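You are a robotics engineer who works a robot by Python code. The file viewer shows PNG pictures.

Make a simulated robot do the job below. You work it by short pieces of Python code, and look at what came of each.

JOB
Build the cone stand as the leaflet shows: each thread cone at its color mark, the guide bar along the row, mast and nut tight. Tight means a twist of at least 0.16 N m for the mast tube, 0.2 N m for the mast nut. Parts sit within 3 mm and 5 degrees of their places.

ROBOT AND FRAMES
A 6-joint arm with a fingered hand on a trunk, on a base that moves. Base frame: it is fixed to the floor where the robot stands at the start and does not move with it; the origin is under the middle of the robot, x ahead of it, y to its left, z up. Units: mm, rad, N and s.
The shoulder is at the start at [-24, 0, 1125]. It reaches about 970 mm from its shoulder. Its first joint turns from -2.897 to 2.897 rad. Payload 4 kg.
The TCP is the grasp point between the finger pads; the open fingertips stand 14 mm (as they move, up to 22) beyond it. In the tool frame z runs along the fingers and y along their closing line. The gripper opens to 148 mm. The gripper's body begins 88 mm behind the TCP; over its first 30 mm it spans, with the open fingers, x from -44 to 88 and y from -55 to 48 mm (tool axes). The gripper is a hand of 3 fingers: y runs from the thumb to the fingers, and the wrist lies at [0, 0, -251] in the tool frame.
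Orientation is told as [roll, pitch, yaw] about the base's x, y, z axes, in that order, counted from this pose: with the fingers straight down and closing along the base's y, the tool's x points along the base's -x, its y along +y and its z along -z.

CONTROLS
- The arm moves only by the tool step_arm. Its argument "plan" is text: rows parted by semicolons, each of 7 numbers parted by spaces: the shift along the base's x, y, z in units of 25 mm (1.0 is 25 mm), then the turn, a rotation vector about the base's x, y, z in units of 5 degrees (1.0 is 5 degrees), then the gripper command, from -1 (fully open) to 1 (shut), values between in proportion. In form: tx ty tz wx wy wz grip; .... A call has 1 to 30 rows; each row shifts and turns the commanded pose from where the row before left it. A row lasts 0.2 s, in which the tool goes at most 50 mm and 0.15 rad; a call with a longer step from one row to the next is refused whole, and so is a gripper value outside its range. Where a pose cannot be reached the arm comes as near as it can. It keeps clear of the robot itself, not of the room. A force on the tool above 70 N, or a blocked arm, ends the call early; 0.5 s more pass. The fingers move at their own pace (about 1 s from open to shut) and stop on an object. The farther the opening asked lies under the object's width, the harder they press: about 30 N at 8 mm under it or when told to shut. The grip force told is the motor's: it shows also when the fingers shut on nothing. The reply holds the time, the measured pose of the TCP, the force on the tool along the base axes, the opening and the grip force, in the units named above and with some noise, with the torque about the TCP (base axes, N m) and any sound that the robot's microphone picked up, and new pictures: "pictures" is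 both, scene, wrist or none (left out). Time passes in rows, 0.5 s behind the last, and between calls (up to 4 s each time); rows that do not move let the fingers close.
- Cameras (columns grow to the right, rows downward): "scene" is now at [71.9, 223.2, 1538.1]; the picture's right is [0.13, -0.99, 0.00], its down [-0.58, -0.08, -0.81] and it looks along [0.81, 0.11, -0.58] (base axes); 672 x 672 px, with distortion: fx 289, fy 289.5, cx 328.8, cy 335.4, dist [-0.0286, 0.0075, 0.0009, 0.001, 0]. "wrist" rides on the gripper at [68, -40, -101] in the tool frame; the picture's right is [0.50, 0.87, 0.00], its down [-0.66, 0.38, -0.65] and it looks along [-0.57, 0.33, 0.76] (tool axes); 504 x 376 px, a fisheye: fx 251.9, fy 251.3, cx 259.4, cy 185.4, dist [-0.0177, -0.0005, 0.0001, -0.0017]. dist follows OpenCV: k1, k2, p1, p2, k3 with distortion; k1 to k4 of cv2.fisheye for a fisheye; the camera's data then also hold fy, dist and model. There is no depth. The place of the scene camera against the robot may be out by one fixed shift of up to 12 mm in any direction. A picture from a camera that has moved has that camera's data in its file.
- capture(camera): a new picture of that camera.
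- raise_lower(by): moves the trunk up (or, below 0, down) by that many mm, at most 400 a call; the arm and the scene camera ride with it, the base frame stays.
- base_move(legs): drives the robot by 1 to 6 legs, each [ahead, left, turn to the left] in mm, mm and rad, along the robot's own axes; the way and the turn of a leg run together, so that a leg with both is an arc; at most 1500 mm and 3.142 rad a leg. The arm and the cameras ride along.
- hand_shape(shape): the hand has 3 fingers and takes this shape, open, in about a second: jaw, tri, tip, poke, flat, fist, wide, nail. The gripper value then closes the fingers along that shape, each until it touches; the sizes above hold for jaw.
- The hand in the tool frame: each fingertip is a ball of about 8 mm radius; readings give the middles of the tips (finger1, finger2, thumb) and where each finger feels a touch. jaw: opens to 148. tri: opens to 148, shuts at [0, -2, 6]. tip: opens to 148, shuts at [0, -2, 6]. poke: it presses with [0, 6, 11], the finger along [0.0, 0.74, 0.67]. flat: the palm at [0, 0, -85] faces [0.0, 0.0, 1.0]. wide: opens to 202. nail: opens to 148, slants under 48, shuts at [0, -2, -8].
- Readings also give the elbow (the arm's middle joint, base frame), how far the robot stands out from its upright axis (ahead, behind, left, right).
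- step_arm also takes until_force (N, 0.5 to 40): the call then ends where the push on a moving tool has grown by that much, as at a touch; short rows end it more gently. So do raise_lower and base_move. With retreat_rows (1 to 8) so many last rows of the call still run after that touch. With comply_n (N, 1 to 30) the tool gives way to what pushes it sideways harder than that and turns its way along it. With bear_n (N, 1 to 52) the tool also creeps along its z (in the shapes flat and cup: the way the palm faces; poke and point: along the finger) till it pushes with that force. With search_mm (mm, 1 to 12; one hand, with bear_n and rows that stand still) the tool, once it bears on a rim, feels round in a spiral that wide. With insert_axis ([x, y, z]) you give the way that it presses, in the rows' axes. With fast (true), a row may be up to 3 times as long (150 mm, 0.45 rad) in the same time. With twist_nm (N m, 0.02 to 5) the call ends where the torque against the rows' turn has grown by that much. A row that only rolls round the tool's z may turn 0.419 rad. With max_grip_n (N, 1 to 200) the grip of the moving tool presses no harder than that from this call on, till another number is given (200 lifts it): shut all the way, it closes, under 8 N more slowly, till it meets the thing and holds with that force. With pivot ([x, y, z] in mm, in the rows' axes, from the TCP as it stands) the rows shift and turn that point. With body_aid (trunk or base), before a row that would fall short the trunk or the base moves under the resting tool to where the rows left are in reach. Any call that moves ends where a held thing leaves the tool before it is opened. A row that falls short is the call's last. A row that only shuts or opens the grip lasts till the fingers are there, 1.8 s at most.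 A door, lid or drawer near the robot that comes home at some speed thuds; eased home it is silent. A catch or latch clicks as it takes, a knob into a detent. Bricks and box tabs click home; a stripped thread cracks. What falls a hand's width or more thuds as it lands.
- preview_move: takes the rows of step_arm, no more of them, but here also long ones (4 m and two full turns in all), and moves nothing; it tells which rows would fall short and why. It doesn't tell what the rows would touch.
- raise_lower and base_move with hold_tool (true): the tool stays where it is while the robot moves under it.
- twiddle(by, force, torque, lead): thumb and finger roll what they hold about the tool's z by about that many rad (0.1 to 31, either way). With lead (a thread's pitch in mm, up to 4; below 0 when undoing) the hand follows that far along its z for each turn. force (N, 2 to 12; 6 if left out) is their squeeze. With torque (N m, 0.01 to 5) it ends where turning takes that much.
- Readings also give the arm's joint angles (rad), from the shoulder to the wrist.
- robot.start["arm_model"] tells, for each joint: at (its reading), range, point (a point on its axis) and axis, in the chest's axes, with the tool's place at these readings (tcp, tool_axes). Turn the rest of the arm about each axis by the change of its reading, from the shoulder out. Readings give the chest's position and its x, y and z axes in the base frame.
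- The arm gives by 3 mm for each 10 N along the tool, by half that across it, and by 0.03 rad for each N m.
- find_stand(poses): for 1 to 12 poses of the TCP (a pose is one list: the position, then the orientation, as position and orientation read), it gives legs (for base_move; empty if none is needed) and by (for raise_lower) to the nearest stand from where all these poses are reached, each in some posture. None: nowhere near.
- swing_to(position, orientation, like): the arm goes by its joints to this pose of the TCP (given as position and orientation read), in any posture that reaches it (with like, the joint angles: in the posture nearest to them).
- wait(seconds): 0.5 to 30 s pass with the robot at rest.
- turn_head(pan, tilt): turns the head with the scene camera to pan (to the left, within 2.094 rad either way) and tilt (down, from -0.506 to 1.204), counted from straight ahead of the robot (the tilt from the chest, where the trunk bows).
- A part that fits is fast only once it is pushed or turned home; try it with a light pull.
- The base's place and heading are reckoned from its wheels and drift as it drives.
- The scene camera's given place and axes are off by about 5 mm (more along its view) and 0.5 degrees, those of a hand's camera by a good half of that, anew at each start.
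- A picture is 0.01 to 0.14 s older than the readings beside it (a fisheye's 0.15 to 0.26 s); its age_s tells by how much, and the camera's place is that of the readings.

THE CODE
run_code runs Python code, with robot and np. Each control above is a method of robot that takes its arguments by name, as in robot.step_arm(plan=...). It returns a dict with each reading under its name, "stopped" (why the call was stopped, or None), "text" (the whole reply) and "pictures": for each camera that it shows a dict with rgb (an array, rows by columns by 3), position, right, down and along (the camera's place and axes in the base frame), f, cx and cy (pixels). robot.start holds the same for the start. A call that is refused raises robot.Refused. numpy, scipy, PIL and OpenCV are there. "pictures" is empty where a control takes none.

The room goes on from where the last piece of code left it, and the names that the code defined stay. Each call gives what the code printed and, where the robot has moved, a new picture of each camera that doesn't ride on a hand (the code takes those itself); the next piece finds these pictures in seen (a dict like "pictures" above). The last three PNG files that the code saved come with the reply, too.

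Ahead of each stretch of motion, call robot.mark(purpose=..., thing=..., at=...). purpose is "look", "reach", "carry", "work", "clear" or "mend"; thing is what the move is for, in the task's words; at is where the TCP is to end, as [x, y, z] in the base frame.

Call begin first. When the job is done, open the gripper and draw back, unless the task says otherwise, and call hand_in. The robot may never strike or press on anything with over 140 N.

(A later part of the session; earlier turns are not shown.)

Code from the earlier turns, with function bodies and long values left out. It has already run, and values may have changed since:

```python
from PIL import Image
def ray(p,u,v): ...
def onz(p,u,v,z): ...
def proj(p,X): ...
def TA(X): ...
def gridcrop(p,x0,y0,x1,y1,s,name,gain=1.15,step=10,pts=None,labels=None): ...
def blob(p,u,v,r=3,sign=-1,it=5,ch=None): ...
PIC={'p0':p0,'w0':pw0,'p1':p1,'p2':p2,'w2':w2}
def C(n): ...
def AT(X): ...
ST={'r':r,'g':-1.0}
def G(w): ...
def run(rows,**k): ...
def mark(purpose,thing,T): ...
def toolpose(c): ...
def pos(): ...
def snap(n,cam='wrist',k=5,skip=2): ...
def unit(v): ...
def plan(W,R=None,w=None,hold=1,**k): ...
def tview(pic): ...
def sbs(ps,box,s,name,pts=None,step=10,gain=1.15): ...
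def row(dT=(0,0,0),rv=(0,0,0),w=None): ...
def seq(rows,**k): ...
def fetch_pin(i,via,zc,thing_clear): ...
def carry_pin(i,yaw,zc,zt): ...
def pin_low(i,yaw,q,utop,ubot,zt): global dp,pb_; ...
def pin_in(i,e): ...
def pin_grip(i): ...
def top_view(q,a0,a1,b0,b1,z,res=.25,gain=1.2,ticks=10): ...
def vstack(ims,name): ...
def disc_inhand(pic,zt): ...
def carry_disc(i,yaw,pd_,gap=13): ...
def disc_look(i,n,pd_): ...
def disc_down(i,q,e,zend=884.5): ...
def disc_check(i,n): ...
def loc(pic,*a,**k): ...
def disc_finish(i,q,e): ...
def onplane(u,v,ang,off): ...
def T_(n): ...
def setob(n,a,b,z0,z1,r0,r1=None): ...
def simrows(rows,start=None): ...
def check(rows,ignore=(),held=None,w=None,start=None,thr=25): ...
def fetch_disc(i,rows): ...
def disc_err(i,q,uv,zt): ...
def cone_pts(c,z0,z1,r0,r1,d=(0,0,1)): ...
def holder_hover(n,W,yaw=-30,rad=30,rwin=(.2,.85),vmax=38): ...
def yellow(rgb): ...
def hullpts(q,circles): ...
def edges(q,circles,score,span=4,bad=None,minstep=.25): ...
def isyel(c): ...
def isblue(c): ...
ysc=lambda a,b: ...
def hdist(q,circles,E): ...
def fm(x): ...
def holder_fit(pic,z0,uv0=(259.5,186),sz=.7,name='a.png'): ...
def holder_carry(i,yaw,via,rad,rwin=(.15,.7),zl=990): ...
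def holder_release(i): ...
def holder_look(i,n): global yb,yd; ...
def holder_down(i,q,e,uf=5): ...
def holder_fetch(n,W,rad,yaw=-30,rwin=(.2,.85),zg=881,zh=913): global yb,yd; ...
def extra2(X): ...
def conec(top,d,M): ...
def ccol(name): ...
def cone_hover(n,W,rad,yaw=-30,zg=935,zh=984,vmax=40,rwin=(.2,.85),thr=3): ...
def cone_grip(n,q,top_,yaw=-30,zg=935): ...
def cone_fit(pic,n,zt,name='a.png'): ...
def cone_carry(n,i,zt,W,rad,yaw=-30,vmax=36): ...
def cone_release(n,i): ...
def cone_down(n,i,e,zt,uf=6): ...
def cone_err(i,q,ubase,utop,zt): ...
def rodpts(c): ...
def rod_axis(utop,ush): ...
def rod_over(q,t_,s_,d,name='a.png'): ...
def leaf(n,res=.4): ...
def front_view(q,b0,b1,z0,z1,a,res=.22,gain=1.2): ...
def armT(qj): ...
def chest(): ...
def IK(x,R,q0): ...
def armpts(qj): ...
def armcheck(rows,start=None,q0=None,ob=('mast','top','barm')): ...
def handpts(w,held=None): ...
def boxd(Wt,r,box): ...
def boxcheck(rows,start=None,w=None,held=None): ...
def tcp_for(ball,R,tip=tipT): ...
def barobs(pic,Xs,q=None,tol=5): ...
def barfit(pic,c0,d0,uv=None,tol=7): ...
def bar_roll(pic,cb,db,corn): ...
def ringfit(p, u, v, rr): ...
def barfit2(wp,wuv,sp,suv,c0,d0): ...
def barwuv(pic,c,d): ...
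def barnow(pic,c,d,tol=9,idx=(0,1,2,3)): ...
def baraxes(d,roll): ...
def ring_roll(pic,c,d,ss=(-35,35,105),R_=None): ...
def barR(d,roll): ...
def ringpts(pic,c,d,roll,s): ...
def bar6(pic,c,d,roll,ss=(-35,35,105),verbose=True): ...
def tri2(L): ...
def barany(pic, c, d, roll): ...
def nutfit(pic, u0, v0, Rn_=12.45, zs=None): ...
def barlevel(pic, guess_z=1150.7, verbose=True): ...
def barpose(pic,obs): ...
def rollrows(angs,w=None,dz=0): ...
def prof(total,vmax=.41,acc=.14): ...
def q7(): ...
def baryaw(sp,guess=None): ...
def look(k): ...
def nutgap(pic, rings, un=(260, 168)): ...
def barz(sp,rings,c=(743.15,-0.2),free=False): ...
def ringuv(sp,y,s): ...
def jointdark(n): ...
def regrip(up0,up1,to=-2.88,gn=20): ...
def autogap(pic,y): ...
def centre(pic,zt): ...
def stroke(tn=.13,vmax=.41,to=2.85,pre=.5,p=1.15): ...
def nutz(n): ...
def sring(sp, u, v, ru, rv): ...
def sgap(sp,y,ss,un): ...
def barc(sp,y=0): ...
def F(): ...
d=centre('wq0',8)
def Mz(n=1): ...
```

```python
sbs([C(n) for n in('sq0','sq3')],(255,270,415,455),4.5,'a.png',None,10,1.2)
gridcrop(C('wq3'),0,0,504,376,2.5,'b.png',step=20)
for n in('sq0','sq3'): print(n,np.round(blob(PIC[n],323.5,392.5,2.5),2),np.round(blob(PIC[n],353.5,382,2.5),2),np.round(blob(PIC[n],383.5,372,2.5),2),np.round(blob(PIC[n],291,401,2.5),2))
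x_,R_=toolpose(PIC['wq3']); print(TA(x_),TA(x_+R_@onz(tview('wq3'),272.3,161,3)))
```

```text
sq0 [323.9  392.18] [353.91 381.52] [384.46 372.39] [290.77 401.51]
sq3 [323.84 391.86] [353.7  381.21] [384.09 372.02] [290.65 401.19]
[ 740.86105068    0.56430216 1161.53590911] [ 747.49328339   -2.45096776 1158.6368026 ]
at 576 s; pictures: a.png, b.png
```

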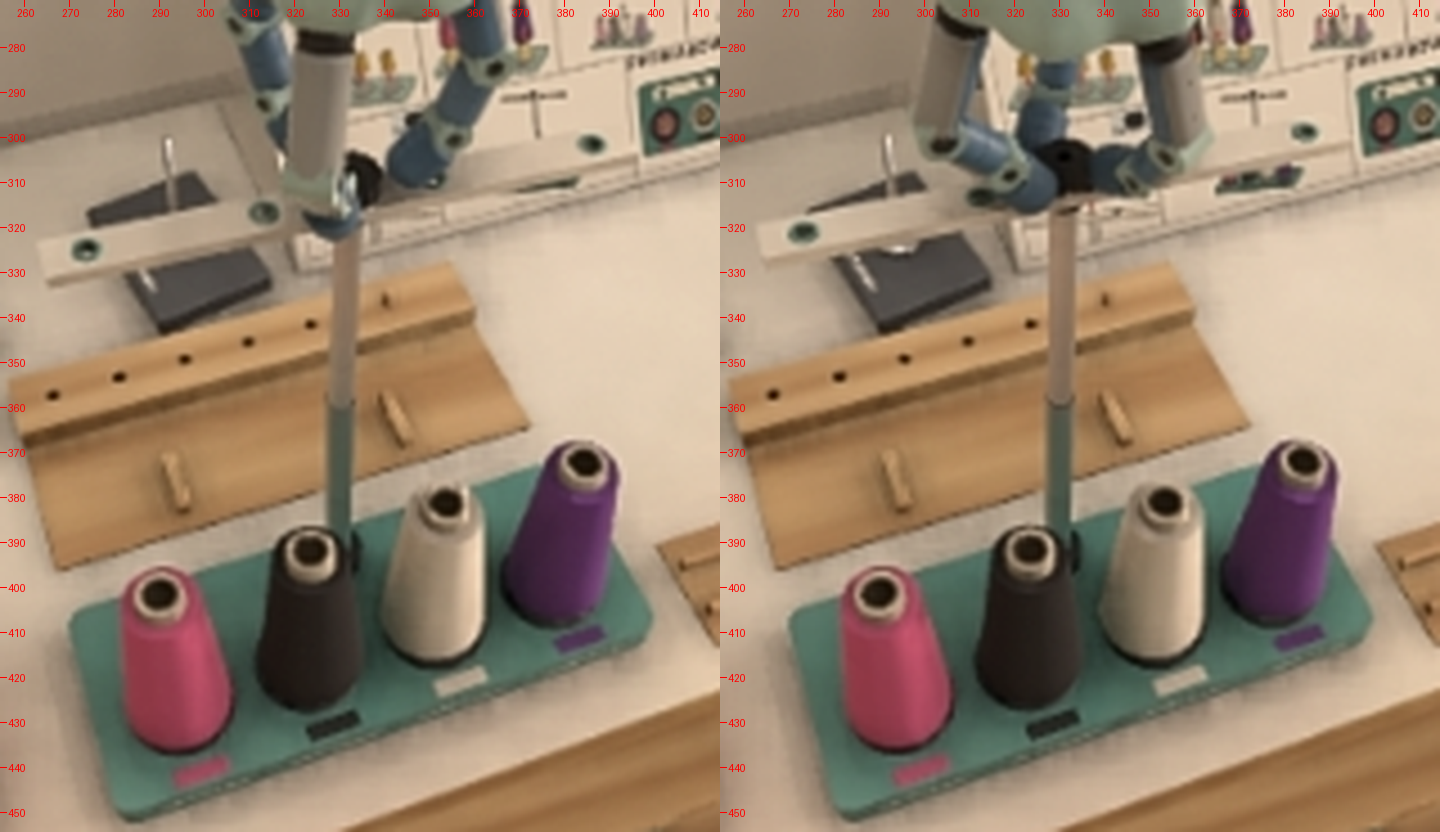

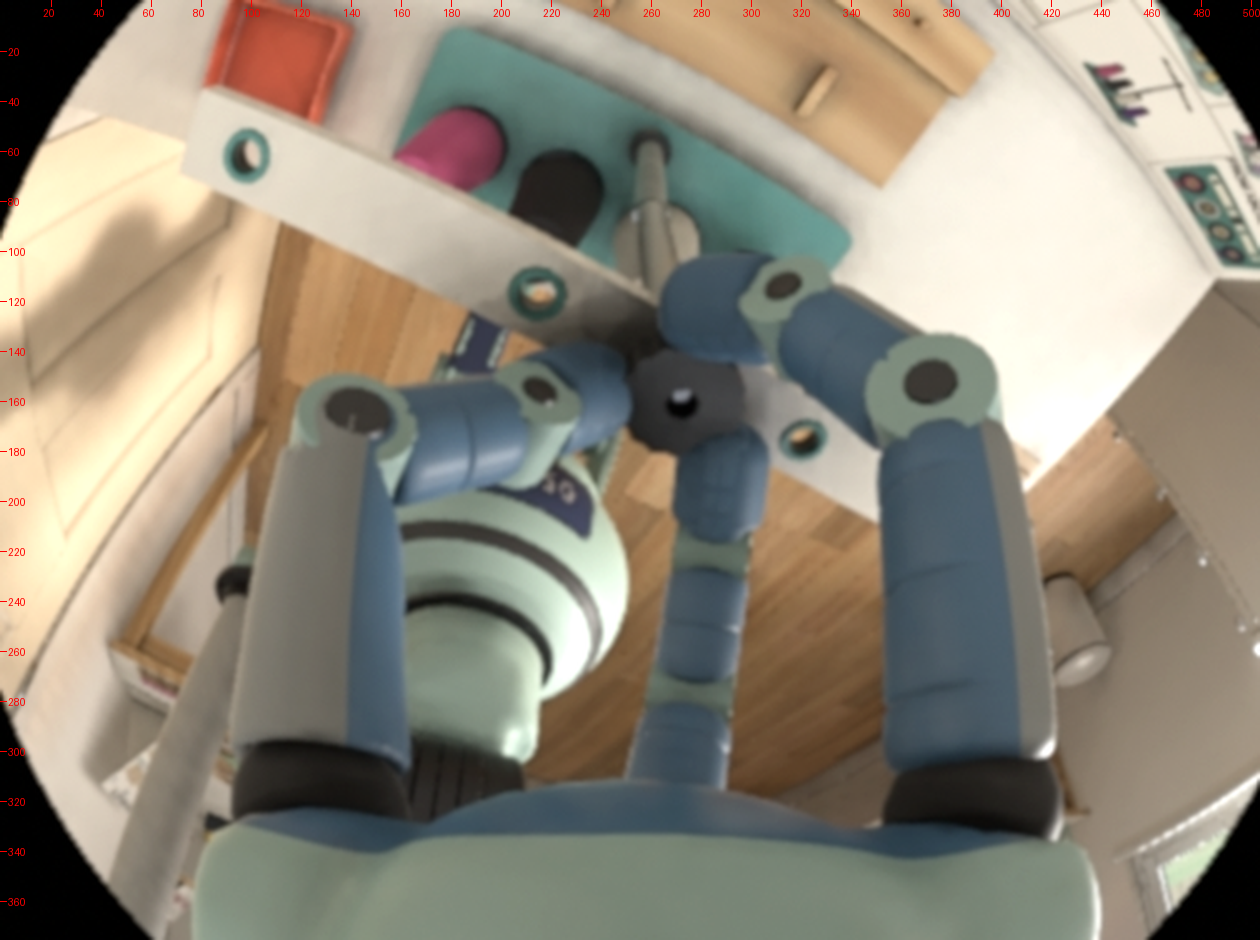

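```python
F()
mark('mend','mast nut (take the load off the bent fingers)',[741.5,2,1168])
r=run([row([0,0,3]),row([0,0,4]),row([0,0,3]),row([0,0,1]),row(),row()])
F()
snap('wu0'); snap('su0','scene',k=6,skip=0)
sbs([PIC['su0'],PIC['sne']],(270,270,400,410),4,'/tmp/a.png')
Image.fromarray(PIC['wu0']['rgb'].astype(np.uint8)).resize((1008,752)).save('/tmp/b.png')
```

```text
t 576.7 T [ 741.7    2.8 1161.8] meanF [-0.9  2.3 20.6] M [ 0.232 -0.127 -0.08 ] []
t 578.3 T [ 743.9    2.  1162.6] yaw -180.3 zax [0.29 0.23] F [-0.9  2.1 -0.2] M [ 0.111 -0.014  0.01 ] w 24.1 ff 30.1 stop None
   tips [[25.1, -3.8, 3.9], [2.6, 17.9, -0.6], [-0.3, -12.2, 0.5]] q [-0.138, -0.017, 0.0, 1.796, -0.016, 1.227, 1.723]
   | mean force: [-0.98, 0.95, -0.24]
   | touch: [[21.0, -2.8, 4.6], [3.2, 13.5, 0.4], [2.4, -9.3, 2.5]]
   | joints allow a turn about the tool's z of: [1.222, -4.712]
   t 578.8 T [ 743.8    2.  1162.6] meanF [-0.5  0.9  0.4] M [ 0.114 -0.005  0.01 ] []
at 579 s; pictures: scene, a.png, b.png
```

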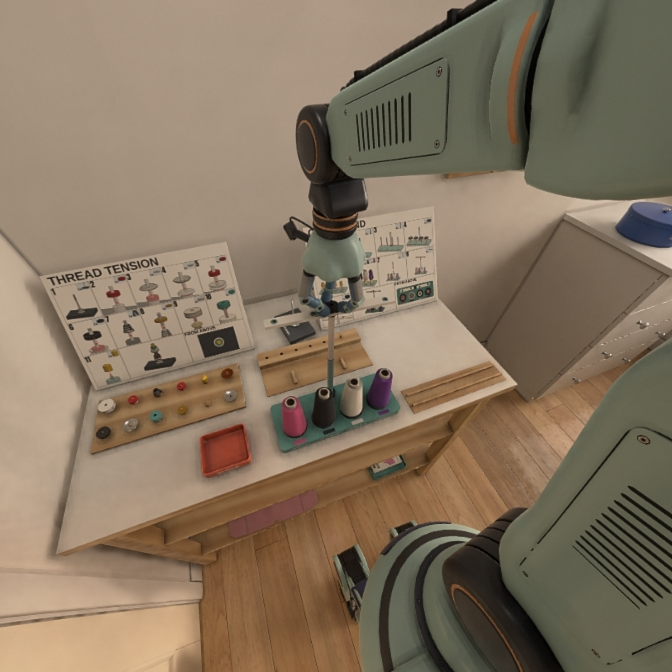

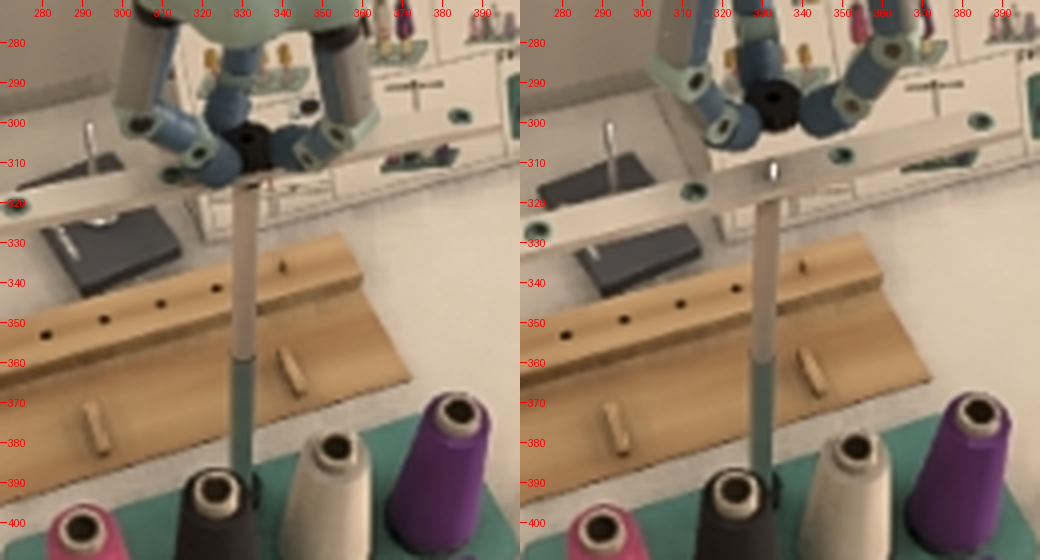

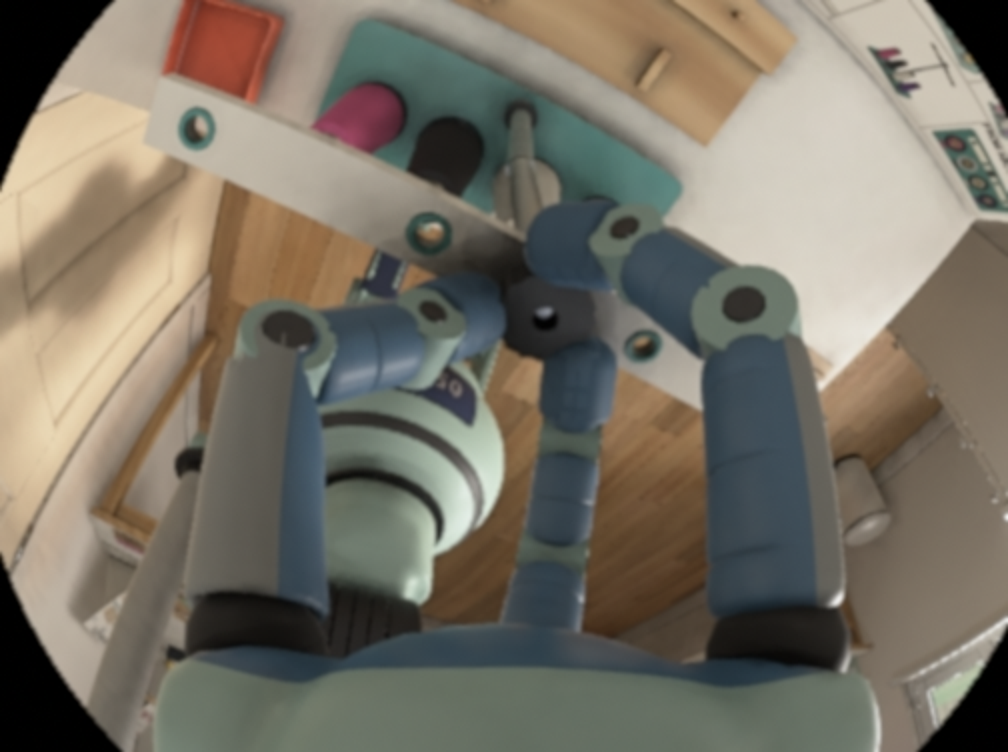

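```python
mark('mend','mast nut (let go so the mast stands free)',[743.5,1.5,1169])
r=run([row([0,0,1.0],w=32),row([0,0,2],w=42),row([0,0,3],w=42),row([0,0,.5],w=42),row(w=42),row(w=42)])
F()
y=look('u1'); barc('snu1',y); nutz('snu1')
sbs([PIC['snu1'],PIC['sne']],(270,270,400,410),4,'/tmp/a.png')
Image.fromarray(PIC['wnu1']['rgb'].astype(np.uint8)).resize((1008,752)).save('/tmp/b.png')
```

```text
t 580.5 T [ 742.2    0.5 1171.1] yaw -180.4 zax [ 0.23 -0.06] F [-0.2 -0.9  0.2] M [-0.009 -0.029  0.   ] w 42.1 ff 0.0 stop None
   tips [[25.6, 13.9, 5.3], [-24.8, 15.2, 6.5], [0.2, -28.4, 5.8]] q [-0.141, -0.021, 0.0, 1.78, -0.019, 1.248, 1.726]
   | mean force: [0.1, -0.35, -0.48]
   | joints allow a turn about the tool's z of: [1.222, -4.712]
   t 581.0 T [ 742.2    0.5 1171. ] meanF [-0.1  0.2 -0.1] M [ 0.032  0.    -0.01 ] []
snu1 search -1.0 0.12 ends [755.4 102.1] [ 744.2 -105.8] len 208.2 yaw err -3.68
   nut hole [250.58 161.1 ] z [ 742.7   -0.5 1170.4]
snu1 bar centre shift (1 mm up shows as +0.97,-0.37) [ 6.68 -1.61] len 208.2 yaw -3.68
snu1 nut top [331.86 305.1 ] [ 743.8    0.1 1168.3]
at 581 s; pictures: scene, a.png, b.png
```

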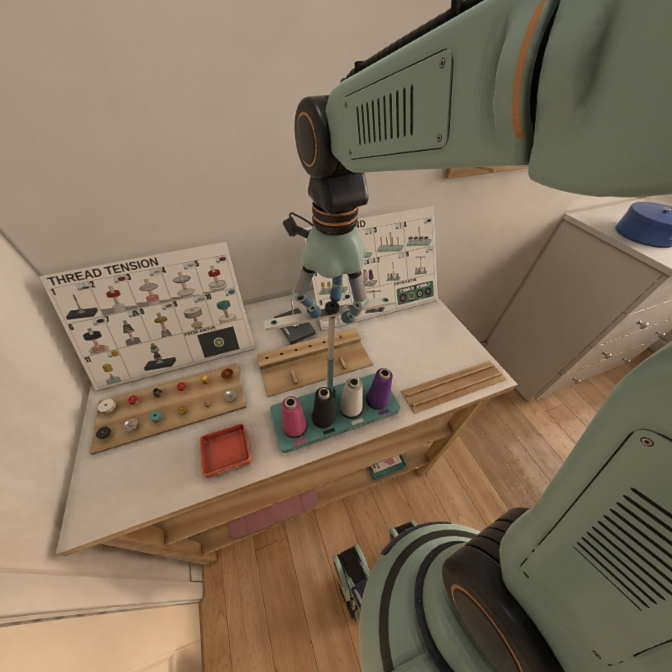

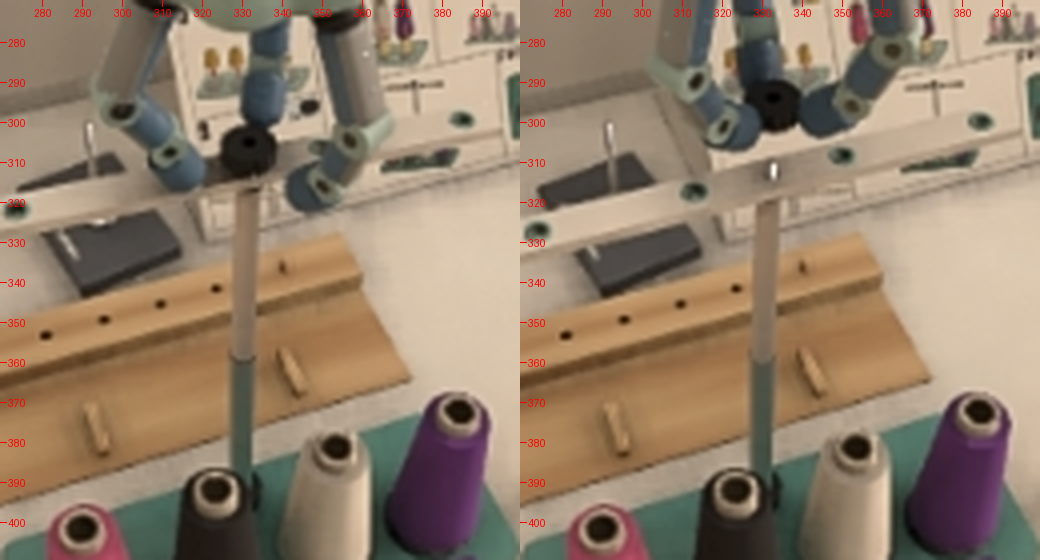

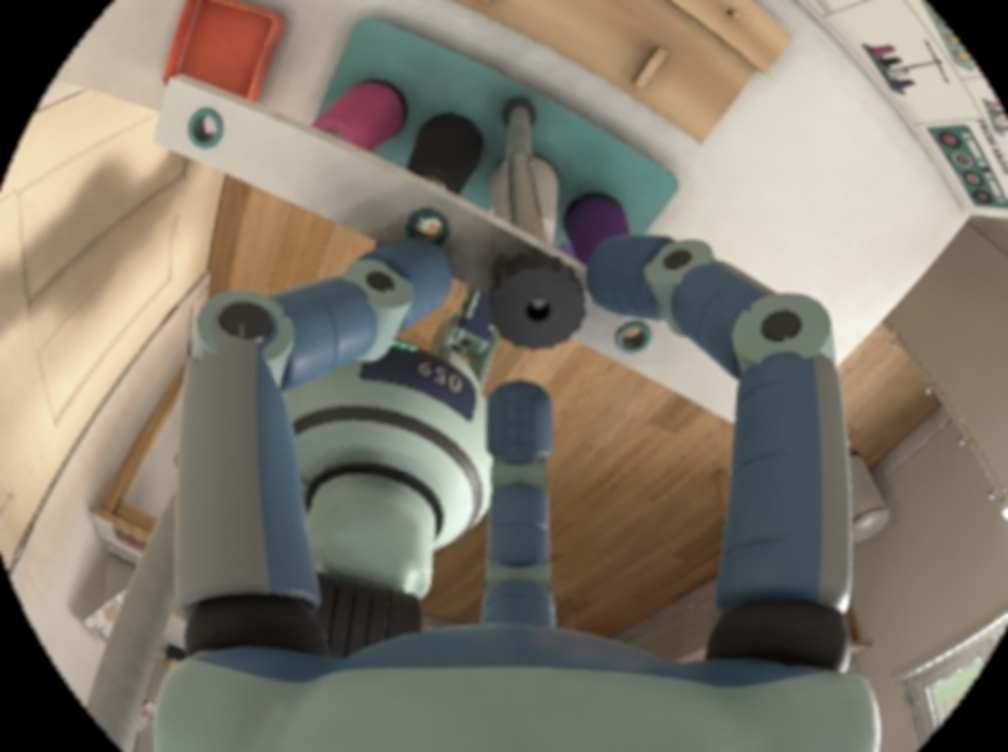

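```python
def tri(obs):
    A=np.zeros((3,3)); b=np.zeros(3)
    for q,uv in obs:
        o=np.array(q['position'],float); d=unit(ray(q,*uv)); P=np.eye(3)-np.outer(d,d); A+=P; b+=P@o
    x=np.linalg.solve(A,b); 
    return TA(x),[np.round(proj(q,x)[0]-np.array(uv),2) for q,uv in obs]
uw=blob(PIC['wnu1'],269,155,5); us=blob(PIC['snu1'],331.8,305,1.8); print(uw,us)
print(tri([(C('wnu1'),uw),(C('snu1'),us)]))
sbs([PIC['snu1'],PIC['sne'],PIC['sq0']],(312,290,352,410),8,'/tmp/a.png')
gridcrop(PIC['wnu1'],200,30,340,200,6,'/tmp/b.png')
```

```text
(268.2818463499643, 156.41322133408113) (331.85786692314645, 305.0984800081649)
(array([ 748.60025702,   -1.70382148, 1163.5901356 ]), [array([0.01, 0.01]), array([-0.,  0.])])
at 581 s; pictures: a.png, b.png
```

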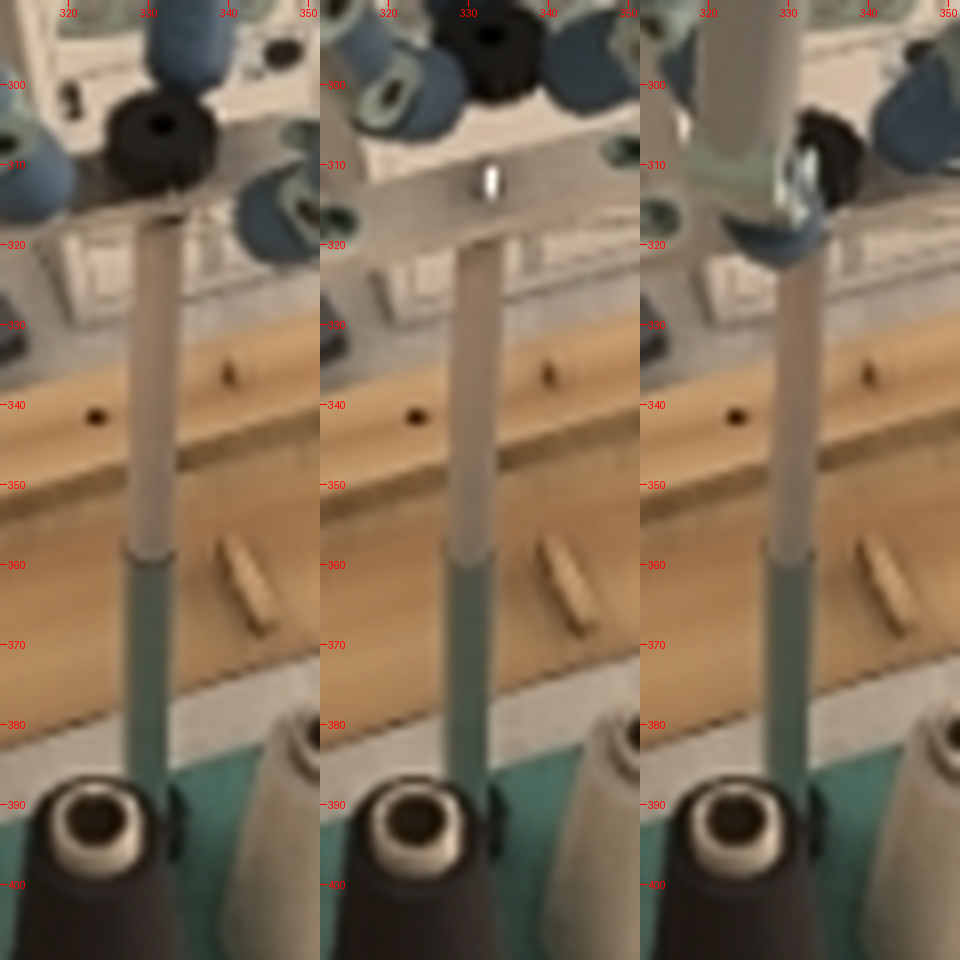

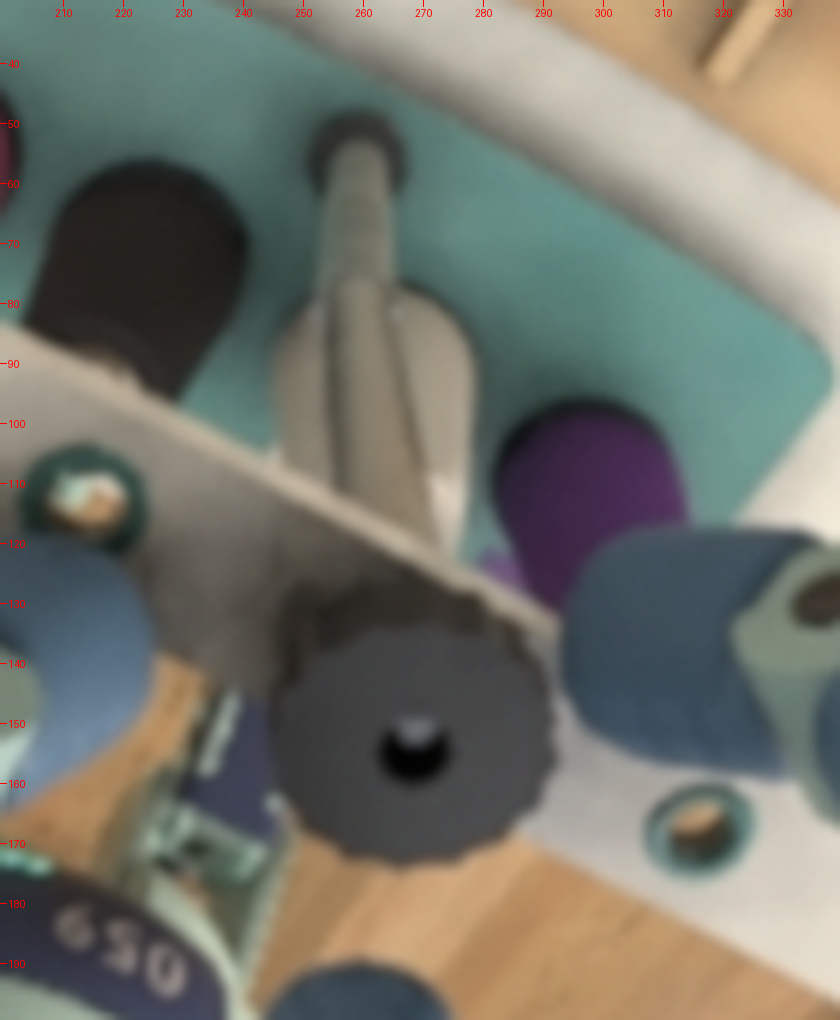

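```python
for n,q in PIC.items():
    r=q.get('r')
    if r is None: print(n,'-'); continue
    if r['finger_force']>3:
        print(n,r['clock'],r['shape'],'T',TA(r['position']).round(1),'F',TA(r['force']).round(1),'M',TA(r['wrist_torque']).round(2),'w',r['grip_width'],'ff',r['finger_force'],r['fingertips'])
print([n for n in PIC])
```

```text
p0 -
p1 -
p2 -
Traceback (most recent call last):
  File "code190", line 5, in <module>
    if r['finger_force']>3:
       ~^^^^^^^^^^^^^^^^
KeyError: 'finger_force'
at 581 s; pictures: none, as the robot has not moved
```

```python
for n,q in PIC.items():
    r=q.get('r')
    if r is None or 'finger_force' not in r: continue
    if r['finger_force']>3:
        print(n,r['clock'],r['shape'],'T',TA(r['position']).round(1),'F',TA(r['force']).round(1),'M',TA(r['wrist_torque']).round(2),'w',r['grip_width'],'ff',r['finger_force'],r['fingertips'])
print([n for n in PIC])
print(ST['r'].keys())
```

```text
[-0.  -0.7  0.5] M [0.02 0.04 0.01] w 22.2 ff 16.2 [[16.3, 8.7, 5.1], [-15.0, 8.9, 4.9], [1.2, -17.0, 5.4]]
sne 487.6 tip T [ 743.1    0.7 1195.4] F [-0.  -0.7  0.5] M [0.02 0.04 0.01] w 22.2 ff 16.2 [[16.3, 8.7, 5.1], [-15.0, 8.9, 4.9], [1.2, -17.0, 5.4]]
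wnf 491.3 tip T [ 743.8    1.2 1168.4] F [0.2 0.7 1. ] M [0.03 0.01 0.03] w 22.3 ff 16.2 [[16.3, 8.7, 5.1], [-15.0, 8.9, 4.9], [1.2, -17.0, 5.4]]
wng 495.7 tip T [ 742.6    1.1 1168.7] F [-0.1  0.3  0.1] M [-0.   -0.01 -0.02] w 22.3 ff 15.5 [[16.3, 8.7, 5.1], [-15.5, 8.7, 5.4], [1.2, -17.0, 5.4]]
sng 495.7 tip T [ 742.6    1.1 1168.7] F [-0.1  0.3  0.1] M [-0.   -0.01 -0.02] w 22.3 ff 15.5 [[16.3, 8.7, 5.1], [-15.5, 8.7, 5.4], [1.2, -17.0, 5.4]]
wn2a 502.0 tip T [ 743.6    2.  1167.2] F [-0.1  1.  -2. ] M [-0.    0.02  0.03] w 24.5 ff 16.2 [[16.3, 8.7, 5.1], [-14.6, 8.0, 5.6], [1.2, -17.0, 5.4]]
sn2a 502.0 tip T [ 743.6    2.  1167.2] F [-0.1  1.  -2. ] M [-0.    0.02  0.03] w 24.5 ff 16.2 [[16.3, 8.7, 5.1], [-14.6, 8.0, 5.6], [1.2, -17.0, 5.4]]
wn2 505.7 tip T [ 743.9    2.  1167.4] F [-0.1 -0.5  0.8] M [0.   0.01 0.02] w 24.8 ff 15.8 [[14.9, 9.2, 4.1], [-16.5, 7.9, 5.4], [1.2, -17.0, 5.4]]
sn2 505.7 tip T [ 743.9    2.  1167.4] F [-0.1 -0.5  0.8] M [0.   0.01 0.02] w 24.8 ff 15.8 [[14.9, 9.2, 4.1], [-16.5, 7.9, 5.4], [1.2, -17.0, 5.4]]
wn3a 512.0 tip T [ 744.     1.9 1169.8] F [ 0.3 -0.2  0.7] M [0.01 0.06 0.  ] w 23.0 ff 14.2 [[15.6, 9.3, 4.6], [-14.6, 8.6, 6.2], [0.1, -17.2, 5.6]]
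sn3a 512.0 tip T [ 744.     1.9 1169.8] F [ 0.3 -0.2  0.7] M [0.01 0.06 0.  ] w 23.0 ff 14.2 [[15.6, 9.3, 4.6], [-14.6, 8.6, 6.2], [0.1, -17.2, 5.6]]
wn3 515.8 tip T [ 743.9    2.  1169.4] F [-0.5  0.3  0.2] M [ 0.03 -0.02  0.02] w 23.0 ff 15.9 [[15.0, 9.1, 5.3], [-16.1, 8.1, 6.0], [0.1, -17.2, 5.6]]
sn3 515.8 tip T [ 743.9    2.  1169.4] F [-0.5  0.3  0.2] M [ 0.03 -0.02  0.02] w 23.0 ff 15.9 [[15.0, 9.1, 5.3], [-16.1, 8.1, 6.0], [0.1, -17.2, 5.6]]
wn3b 519.8 tip T [ 743.3    0.4 1165.5] F [-0.9  1.1  4.3] M [-0.   -0.01  0.  ] w 24.3 ff 29.8 [[14.7, 9.4, 4.1], [-15.5, 8.2, 5.2], [0.5, -16.9, 4.3]]
sn3b 519.8 tip T [ 743.3    0.4 1165.5] F [-0.9  1.1  4.3] M [-0.   -0.01  0.  ] w 24.3 ff 29.8 [[14.7, 9.4, 4.1], [-15.5, 8.2, 5.2], [0.5, -16.9, 4.3]]
wn4 530.9 tip T [ 743.7    1.2 1165. ] F [0.6 0.  5.2] M [-0.06  0.03  0.05] w 24.0 ff 19.9 [[14.7, 8.0, 5.5], [-16.4, 8.7, 4.8], [-0.2, -17.2, 5.1]]
sn4 530.9 tip T [ 743.7    1.2 1165. ] F [0.6 0.  5.2] M [-0.06  0.03  0.05] w 24.0 ff 19.9 [[14.7, 8.0, 5.5], [-16.4, 8.7, 4.8], [-0.2, -17.2, 5.1]]
wn5 542.2 tip T [ 743.8    2.6 1166.6] F [ 0.1  0.7 -0.5] M [-0.01  0.    0.05] w 22.7 ff 20.4 [[16.4, 9.0, 5.6], [-15.3, 7.3, 4.7], [0.1, -17.3, 5.3]]
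sn5 542.2 tip T [ 743.8    2.6 1166.6] F [ 0.1  0.7 -0.5] M [-0.01  0.    0.05] w 22.7 ff 20.4 [[16.4, 9.0, 5.6], [-15.3, 7.3, 4.7], [0.1, -17.3, 5.3]]
wn6b 548.9 tip T [ 743.8    2.6 1167.4] F [ 0.5 -1.2 -2.4] M [-0.02  0.01  0.05] w 21.5 ff 20.1 [[14.9, 7.7, 4.9], [-15.0, 8.7, 5.9], [-0.2, -17.0, 5.5]]
wn6c 550.4 tip T [ 744.9    2.8 1167.6] F [-0.4 -0.4 -0.1] M [-0.03 -0.    0.01] w 21.5 ff 20.2 [[14.9, 7.7, 4.9], [-15.0, 8.7, 5.9], [-0.2, -17.0, 5.5]]
sn6c 550.4 tip T [ 744.9    2.8 1167.6] F [-0.4 -0.4 -0.1] M [-0.03 -0.    0.01] w 21.5 ff 20.2 [[14.9, 7.7, 4.9], [-15.0, 8.7, 5.9], [-0.2, -17.0, 5.5]]
sn6d 553.5 tip T [ 745.5    2.9 1167.3] F [ 0.5 -0.7  2.4] M [-0.04  0.02 -0.02] w 21.6 ff 20.0 [[14.7, 8.6, 4.9], [-15.9, 7.8, 5.5], [-0.2, -17.0, 5.5]]
wn6e 558.2 tip T [ 745.5    3.7 1164.9] F [-0.3 -0.4  5.7] M [ 0.    0.   -0.01] w 24.0 ff 30.3 [[15.1, 8.7, 3.9], [-15.0, 7.8, 3.6], [0.2, -16.9, 3.9]]
sn6e 558.2 tip T [ 745.5    3.7 1164.9] F [-0.3 -0.4  5.7] M [ 0.    0.   -0.01] w 24.0 ff 30.3 [[15.1, 8.7, 3.9], [-15.0, 7.8, 3.6], [0.2, -16.9, 3.9]]
sp0 559.2 tip T [ 742.     2.8 1164.7] F [-0.1  0.1  3.2] M [ 0.04 -0.   -0.01] w 24.0 ff 30.0 [[15.1, 8.7, 3.9], [-15.0, 7.8, 3.6], [-0.3, -17.4, 5.3]]
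sp1 560.5 tip T [ 742.9    0.5 1165.2] F [-0. -1.  0.] M [ 0.03 -0.02 -0.03] w 24.3 ff 29.4 [[15.0, 8.5, 3.9], [-15.0, 7.8, 3.6], [-0.3, -17.4, 5.3]]
sp2 561.6 tip T [ 743.     1.8 1167.3] F [ 0.5 -0.1 -2. ] M [ 0.   -0.02 -0.02] w 24.0 ff 29.4 [[15.0, 7.7, 4.4], [-15.0, 7.8, 3.6], [-0.3, -17.4, 5.3]]
wp2 561.6 tip T [ 743.     1.8 1167.3] F [ 0.5 -0.1 -2. ] M [ 0.   -0.02 -0.02] w 24.0 ff 29.4 [[15.0, 7.7, 4.4], [-15.0, 7.8, 3.6], [-0.3, -17.4, 5.3]]
sp3 562.7 tip T [ 744.2    1.2 1170.3] F [-0.4  0.2 -4.6] M [ 0.02 -0.06  0.  ] w 23.4 ff 29.7 [[15.0, 7.7, 4.4], [-15.0, 7.8, 3.6], [-0.3, -17.4, 5.3]]
wp3 562.7 tip T [ 744.2    1.2 1170.3] F [-0.4  0.2 -4.6] M [ 0.02 -0.06  0.  ] w 23.4 ff 29.7 [[15.0, 7.7, 4.4], [-15.0, 7.8, 3.6], [-0.3, -17.4, 5.3]]
sp4 563.8 tip T [ 744.     1.9 1175.2] F [-0.2  0.6 -0.8] M [ 0.05 -0.06  0.03] w 23.4 ff 30.3 [[15.0, 7.7, 4.4], [-15.0, 7.8, 3.6], [-0.3, -17.4, 5.3]]
wp4 563.8 tip T [ 744.     1.9 1175.2] F [-0.2  0.6 -0.8] M [ 0.05 -0.06  0.03] w 23.4 ff 30.3 [[15.0, 7.7, 4.4], [-15.0, 7.8, 3.6], [-0.3, -17.4, 5.3]]
sp5 567.8 tip T [ 741.3   -0.3 1165.3] F [0.9 0.9 5.2] M [-0.03 -0.05  0.01] w 24.1 ff 29.3 [[14.5, 8.9, 3.9], [-16.8, 7.8, 3.7], [-0.2, -17.9, 3.9]]
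wp5 567.8 tip T [ 741.3   -0.3 1165.3] F [0.9 0.9 5.2] M [-0.03 -0.05  0.01] w 24.1 ff 29.3 [[14.5, 8.9, 3.9], [-16.8, 7.8, 3.7], [-0.2, -17.9, 3.9]]
wq1 570.6 tip T [ 741.6    0.2 1169.2] F [0.2 0.3 0.4] M [-0.02 -0.03 -0.02] w 22.5 ff 30.3 [[14.8, 9.1, 5.2], [-14.8, 7.8, 5.2], [-0.4, -17.0, 5.2]]
wq2 573.5 tip T [ 742.1    1.7 1165.9] F [-0.1  0.9 16.2] M [ 0.09 -0.07  0.08] w 24.1 ff 30.0 [[17.8, 6.5, 4.7], [-10.3, 11.3, 4.0], [-0.3, -16.1, 4.5]]
sq2 573.5 tip T [ 742.1    1.7 1165.9] F [-0.1  0.9 16.2] M [ 0.09 -0.07  0.08] w 24.1 ff 30.0 [[17.8, 6.5, 4.7], [-10.3, 11.3, 4.0], [-0.3, -16.1, 4.5]]
wq3 576.2 tip T [ 741.4    3.2 1161.8] F [ 0.2  1.2 21.3] M [ 0.24 -0.13 -0.05] w 25.5 ff 30.3 [[25.1, -3.8, 3.9], [2.3, 18.3, -0.6], [-0.3, -12.2, 0.5]]
sq3 576.2 tip T [ 741.4    3.2 1161.8] F [ 0.2  1.2 21.3] M [ 0.24 -0.13 -0.05] w 25.5 ff 30.3 [[25.1, -3.8, 3.9], [2.3, 18.3, -0.6], [-0.3, -12.2, 0.5]]
wu0 578.8 tip T [ 743.8    2.  1162.6] F [-1.6  1.3  0.1] M [ 0.11 -0.    0.01] w 24.1 ff 30.1 [[25.1, -3.8, 3.9], [2.6, 17.9, -0.6], [-0.3, -12.2, 0.5]]
su0 578.8 tip T [ 743.8    2.  1162.6] F [-1.6  1.3  0.1] M [ 0.11 -0.    0.01] w 24.1 ff 30.1 [[25.1, -3.8, 3.9], [2.6, 17.9, -0.6], [-0.3, -12.2, 0.5]]
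['p0', 'w0', 'p1', 'p2', 'w2', 'w3', 'p3', 'w4', 'w5', 'w5b', 'w6', 'w7', 'w8', 'w9', 'w10', 'w11', 'w12', 'w13', 'w14', 'p14', 'w15', 'w16', 'w17', 'w18', 'wp2a', 'wp2b', 'wg3', 'wp3a', 'wp3b', 'wg4', 'wp4a', 'wp4b', 'wd1a', 'wd1b', 'wd1c', 'wd1d', 'wd1e', 'wd2a', 'wd2b', 'wd2c', 'wd2e', 'wd3a', 'wd3b', 'wd3c', 'wd3e', 'wd4a', 'wd4b', 'wd4c', 'wd4e', 'wy1a', 'wy1b', 'py1', 'wy1c', 'wy1h', 'wy1d', 'wy1e', 'wy4a', 'wy4b', 'wy2h', 'wyd2', 'wy2a', 'wy3h', 'wyd3', 'wy3a', 'wy4h', 'wyd4', 'pc', 'wpinka', 'wpinkh', 'wpinkd', 'ppinkd', 'wblacka', 'wblackh', 'wblackd', 'wwhitea', 'wwhiteh', 'wwhited', 'wpurplea', 'wpurpleh', 'wpurpled', 'wra', 'wrb', 'wrc', 'prc', 'wrd', 'wre', 'wrf', 'srf', 'wrg', 'srg', 'sx', 'wrh', 'wba', 'wbb', 'wbc', 'wbd', 'wbe', 'wbf', 'wbg', 'wbh', 'sbh', 'wbi', 'wbj', 'sbj', 'wbk', 'sbk', 'wbl', 'sbl', 'wbm', 'sbm', 'wbn', 'wbo', 'wbp', 'wbq', 'wbr', 'sbr', 'wbs', 'wbt', 'wbu', 'wbv', 'wbw', 'wna', 'sna', 'wnb', 'wnc', 'wnd', 'wne', 'sne', 'wnf', 'wng', 'sng', 'wn2a', 'sn2a', 'wn2', 'sn2', 'wn3a', 'sn3a', 'wn3', 'sn3', 'wn3b', 'sn3b', 'wn4a', 'sn4a', 'wn4', 'sn4', 'wn5a', 'sn5a', 'wn5', 'sn5', 'wn6a', 'sn6a', 'wn6b', 'wn6c', 'sn6c', 'sn6d', 'wn6e', 'sn6e', 'sp0', 'sp1', 'sp2', 'wp2', 'sp3', 'wp3', 'sp4', 'wp4', 'sp5', 'wp5', 'wq0', 'sq0', 'wq1', 'wq2', 'sq2', 'wq3', 'sq3', 'wu0', 'su0', 'wnu1', 'snu1']
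dict_keys(['stopped', 'text', 'clock', 'position', 'orientation', 'force', 'mean force', 'wrist_torque', 'grip_width', 'finger_force', 'shape', 'fingertips', 'joint angles', 'elbow', 'trunk travel left (down, up)', 'robot x, y, heading', 'stands out', 'chest position', 'chest axes', 'head pan, tilt', 'pictures'])
at 581 s; pictures: none, as the robot has not moved
```

```python
for n in ['w0','w2','w3','w4','w5','w5b','w6','w7','w8','w9','w10','w11','w12','w13','w14','w15','w16','wra','wrb','wrc','wrd','wre','wrf','wrg','wrh']:
    r=PIC[n].get('r')
    if r is None or 'finger_force' not in r: continue
    print(n,r['clock'],r['shape'],'T',TA(r['position']).round(1),'F',TA(r['force']).round(1),'M',TA(r['wrist_torque']).round(2),'w',r['grip_width'],'ff',r['finger_force'],r['fingertips'])
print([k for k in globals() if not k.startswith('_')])
import os; print(sorted(os.listdir('/tmp'))[:200])
```

```text
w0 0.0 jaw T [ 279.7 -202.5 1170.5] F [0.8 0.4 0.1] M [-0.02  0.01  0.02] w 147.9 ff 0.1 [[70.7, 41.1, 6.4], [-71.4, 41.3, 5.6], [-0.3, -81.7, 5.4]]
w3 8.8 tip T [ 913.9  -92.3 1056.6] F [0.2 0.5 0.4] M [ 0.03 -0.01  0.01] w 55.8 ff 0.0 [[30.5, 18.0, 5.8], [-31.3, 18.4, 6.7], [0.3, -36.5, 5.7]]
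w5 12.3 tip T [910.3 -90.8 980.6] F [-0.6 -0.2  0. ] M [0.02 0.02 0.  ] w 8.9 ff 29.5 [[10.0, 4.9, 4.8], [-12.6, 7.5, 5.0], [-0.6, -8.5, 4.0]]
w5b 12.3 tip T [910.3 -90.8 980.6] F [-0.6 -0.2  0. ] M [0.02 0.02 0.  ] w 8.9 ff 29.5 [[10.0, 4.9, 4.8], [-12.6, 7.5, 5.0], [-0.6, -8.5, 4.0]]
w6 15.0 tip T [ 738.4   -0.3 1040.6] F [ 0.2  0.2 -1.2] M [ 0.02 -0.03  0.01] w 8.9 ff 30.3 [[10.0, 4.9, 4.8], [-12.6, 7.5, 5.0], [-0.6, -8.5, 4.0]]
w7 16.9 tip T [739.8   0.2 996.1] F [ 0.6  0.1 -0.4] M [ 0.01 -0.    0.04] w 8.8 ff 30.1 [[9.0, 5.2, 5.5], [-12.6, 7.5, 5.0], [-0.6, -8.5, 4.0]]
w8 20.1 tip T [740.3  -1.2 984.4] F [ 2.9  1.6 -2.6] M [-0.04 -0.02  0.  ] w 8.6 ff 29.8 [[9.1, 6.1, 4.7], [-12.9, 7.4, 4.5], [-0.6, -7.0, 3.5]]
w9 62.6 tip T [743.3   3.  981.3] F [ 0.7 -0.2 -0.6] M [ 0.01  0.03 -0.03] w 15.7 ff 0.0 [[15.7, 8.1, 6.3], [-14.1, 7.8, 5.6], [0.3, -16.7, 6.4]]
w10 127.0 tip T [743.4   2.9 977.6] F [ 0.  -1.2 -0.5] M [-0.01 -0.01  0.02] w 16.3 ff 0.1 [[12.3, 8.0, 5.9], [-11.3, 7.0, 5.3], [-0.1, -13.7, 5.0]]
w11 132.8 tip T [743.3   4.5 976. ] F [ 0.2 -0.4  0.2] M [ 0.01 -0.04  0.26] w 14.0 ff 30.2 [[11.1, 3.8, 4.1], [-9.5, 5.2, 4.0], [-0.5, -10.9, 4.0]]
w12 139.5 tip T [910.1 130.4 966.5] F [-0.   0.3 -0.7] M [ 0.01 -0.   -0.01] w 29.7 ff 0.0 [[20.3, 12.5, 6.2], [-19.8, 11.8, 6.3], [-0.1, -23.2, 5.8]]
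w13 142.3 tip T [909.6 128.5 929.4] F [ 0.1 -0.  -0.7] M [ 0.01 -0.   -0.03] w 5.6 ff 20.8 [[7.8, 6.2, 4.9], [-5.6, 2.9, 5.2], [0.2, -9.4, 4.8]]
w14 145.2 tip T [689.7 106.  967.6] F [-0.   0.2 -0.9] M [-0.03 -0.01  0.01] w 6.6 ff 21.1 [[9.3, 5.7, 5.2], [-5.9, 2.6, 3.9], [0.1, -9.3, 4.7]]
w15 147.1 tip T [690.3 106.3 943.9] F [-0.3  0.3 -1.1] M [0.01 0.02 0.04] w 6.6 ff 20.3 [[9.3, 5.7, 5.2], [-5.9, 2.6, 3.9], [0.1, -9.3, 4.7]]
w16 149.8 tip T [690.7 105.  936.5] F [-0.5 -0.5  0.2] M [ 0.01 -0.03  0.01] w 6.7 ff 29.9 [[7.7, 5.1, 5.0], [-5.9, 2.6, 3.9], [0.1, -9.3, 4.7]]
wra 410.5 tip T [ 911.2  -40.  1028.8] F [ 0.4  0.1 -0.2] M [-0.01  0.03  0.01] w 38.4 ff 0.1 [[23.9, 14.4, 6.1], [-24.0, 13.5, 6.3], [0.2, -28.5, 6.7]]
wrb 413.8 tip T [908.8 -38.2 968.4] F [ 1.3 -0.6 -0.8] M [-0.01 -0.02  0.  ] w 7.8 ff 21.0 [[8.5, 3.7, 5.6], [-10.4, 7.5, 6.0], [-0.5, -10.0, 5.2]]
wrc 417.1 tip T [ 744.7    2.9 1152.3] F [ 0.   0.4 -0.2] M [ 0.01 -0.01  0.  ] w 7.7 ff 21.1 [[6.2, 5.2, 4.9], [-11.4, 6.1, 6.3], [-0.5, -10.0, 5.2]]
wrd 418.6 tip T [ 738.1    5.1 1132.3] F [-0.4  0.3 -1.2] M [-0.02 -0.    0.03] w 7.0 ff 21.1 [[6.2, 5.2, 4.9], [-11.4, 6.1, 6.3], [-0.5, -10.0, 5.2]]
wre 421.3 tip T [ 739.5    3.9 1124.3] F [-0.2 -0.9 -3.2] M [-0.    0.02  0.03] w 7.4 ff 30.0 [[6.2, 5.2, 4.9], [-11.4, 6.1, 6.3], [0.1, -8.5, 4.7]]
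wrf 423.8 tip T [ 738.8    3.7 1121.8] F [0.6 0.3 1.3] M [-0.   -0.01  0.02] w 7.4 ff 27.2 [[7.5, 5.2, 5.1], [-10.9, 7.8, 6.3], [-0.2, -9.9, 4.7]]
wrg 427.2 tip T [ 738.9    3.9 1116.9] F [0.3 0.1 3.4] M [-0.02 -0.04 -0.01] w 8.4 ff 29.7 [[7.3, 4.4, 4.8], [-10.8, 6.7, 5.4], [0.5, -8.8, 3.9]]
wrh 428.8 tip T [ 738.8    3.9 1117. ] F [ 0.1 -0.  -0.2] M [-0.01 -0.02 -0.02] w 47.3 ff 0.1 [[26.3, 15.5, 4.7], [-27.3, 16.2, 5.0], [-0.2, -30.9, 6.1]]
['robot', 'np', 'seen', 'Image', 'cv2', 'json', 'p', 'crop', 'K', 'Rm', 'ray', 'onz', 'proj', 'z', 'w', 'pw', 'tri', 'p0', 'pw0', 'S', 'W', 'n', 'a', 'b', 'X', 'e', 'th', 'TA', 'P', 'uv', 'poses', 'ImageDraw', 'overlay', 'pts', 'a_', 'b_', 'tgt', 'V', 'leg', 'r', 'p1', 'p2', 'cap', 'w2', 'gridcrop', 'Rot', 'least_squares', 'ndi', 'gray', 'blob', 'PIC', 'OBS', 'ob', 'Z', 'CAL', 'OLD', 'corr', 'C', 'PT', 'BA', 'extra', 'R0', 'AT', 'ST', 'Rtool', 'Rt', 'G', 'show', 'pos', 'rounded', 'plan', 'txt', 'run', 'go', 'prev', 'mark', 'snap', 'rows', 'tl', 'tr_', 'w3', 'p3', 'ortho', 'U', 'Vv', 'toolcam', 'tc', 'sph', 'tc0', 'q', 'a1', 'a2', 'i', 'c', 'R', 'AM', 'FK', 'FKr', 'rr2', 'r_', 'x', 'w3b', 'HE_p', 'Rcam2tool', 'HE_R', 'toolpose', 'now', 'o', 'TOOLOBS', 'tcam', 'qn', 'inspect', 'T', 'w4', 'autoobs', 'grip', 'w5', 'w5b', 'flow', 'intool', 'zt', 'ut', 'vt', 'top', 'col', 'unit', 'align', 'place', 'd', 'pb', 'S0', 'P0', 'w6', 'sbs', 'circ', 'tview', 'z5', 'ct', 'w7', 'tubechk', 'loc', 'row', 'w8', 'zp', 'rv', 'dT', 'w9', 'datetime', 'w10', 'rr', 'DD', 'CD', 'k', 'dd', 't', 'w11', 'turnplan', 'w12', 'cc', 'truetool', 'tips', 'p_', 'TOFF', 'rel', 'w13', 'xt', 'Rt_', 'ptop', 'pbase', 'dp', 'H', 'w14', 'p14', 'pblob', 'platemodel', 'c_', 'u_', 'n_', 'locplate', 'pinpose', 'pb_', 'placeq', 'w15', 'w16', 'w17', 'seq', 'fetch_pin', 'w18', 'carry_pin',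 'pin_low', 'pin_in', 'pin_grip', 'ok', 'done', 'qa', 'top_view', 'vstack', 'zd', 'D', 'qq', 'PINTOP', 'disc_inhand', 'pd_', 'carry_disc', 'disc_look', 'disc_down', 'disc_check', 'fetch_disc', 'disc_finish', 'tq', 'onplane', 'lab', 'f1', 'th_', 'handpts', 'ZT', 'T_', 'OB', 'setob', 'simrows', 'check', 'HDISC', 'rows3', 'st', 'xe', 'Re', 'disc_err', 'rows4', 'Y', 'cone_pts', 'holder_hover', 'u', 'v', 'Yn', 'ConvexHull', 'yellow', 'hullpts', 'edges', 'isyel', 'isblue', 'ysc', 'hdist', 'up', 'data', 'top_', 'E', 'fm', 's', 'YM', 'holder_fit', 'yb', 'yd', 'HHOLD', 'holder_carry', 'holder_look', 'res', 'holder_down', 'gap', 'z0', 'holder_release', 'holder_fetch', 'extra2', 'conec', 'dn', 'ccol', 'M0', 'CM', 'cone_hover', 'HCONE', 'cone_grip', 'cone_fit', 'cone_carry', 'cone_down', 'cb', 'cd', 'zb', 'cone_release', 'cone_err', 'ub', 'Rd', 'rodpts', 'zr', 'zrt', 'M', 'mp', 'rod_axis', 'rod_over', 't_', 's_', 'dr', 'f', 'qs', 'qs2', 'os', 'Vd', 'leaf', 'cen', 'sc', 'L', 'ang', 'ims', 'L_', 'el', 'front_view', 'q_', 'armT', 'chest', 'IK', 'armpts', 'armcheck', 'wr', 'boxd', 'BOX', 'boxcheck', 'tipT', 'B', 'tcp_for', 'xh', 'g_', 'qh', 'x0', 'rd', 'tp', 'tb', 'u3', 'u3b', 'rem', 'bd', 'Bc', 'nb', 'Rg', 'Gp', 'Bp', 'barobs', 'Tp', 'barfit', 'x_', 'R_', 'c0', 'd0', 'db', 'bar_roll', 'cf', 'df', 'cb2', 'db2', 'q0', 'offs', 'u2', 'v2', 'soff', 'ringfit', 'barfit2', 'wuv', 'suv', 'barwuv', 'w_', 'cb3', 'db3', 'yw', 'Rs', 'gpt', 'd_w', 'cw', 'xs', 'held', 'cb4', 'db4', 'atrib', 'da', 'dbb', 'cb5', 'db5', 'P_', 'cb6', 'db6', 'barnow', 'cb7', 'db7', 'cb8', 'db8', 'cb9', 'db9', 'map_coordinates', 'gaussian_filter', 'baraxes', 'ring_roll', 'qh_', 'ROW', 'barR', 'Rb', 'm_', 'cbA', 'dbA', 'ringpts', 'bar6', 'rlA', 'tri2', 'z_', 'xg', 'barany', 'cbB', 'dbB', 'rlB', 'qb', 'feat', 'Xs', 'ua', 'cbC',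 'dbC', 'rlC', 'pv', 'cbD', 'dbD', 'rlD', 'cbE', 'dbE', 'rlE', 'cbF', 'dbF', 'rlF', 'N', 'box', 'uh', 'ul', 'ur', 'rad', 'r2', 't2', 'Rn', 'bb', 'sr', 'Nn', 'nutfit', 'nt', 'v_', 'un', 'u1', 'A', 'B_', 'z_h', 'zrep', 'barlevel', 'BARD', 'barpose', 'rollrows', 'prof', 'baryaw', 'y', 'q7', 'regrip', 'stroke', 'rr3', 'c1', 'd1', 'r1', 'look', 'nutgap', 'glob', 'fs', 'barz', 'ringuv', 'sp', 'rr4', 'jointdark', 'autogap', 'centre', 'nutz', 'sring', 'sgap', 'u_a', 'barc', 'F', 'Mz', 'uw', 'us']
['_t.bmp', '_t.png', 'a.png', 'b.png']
at 581 s; pictures: none, as the robot has not moved
```

```python
mark('reach','mast nut',[749,-1,1167.5])
robot.step_arm  # same grip limit as before (200)
rows=plan([[749.0,-1.0,1169.0]],w=42,hold=0)
an=prof(-0.36-q7(),vmax=.41)
n=len(an); p=pos(); d=np.array([749.0,-1.0,1168.5])-p
rows=[[*(AT(d)/25/n),0,0,-np.degrees(a)/5,G(36)] for a in an]+[row(w=36)]
print(np.round(rows,2))
r=run(rows)
snap('wv0'); snap('sv0','scene',k=6,skip=0)
gridcrop(PIC['wv0'],190,90,330,230,6,'/tmp/a.png')
print(pos())
```

```text
[[ 0.03  0.01 -0.01  0.    0.    1.15  0.51]
 [ 0.03  0.01 -0.01  0.    0.    2.58  0.51]
 [ 0.03  0.01 -0.01  0.    0.    4.02  0.51]
 [ 0.03  0.01 -0.01  0.    0.    4.2   0.51]
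 [ 0.03  0.01 -0.01  0.    0.    4.2   0.51]
 [ 0.03  0.01 -0.01  0.    0.    4.02  0.51]
 [ 0.03  0.01 -0.01  0.    0.    2.58  0.51]
 [ 0.03  0.01 -0.01  0.    0.    1.15  0.51]
 [ 0.    0.    0.    0.    0.    0.    0.51]]
t 583.0 T [ 749.6    1.1 1168.1] yaw -60.6 zax [ 0.16 -0.04] F [ 0.6 -0.5 -0.1] M [ 0.01  -0.066 -0.02 ] w 34.6 ff 0.0 stop None
   tips [[23.3, 13.2, 5.9], [-22.9, 13.4, 5.9], [0.7, -26.6, 7.1]] q [-0.136, -0.002, 0.0, 1.761, -0.019, 1.248, -0.37]
   | joints allow a turn about the tool's z of: [3.316, -2.618]
[ 750.58773241    0.66317832 1167.71249277]
at 583 s; pictures: scene, a.png
```

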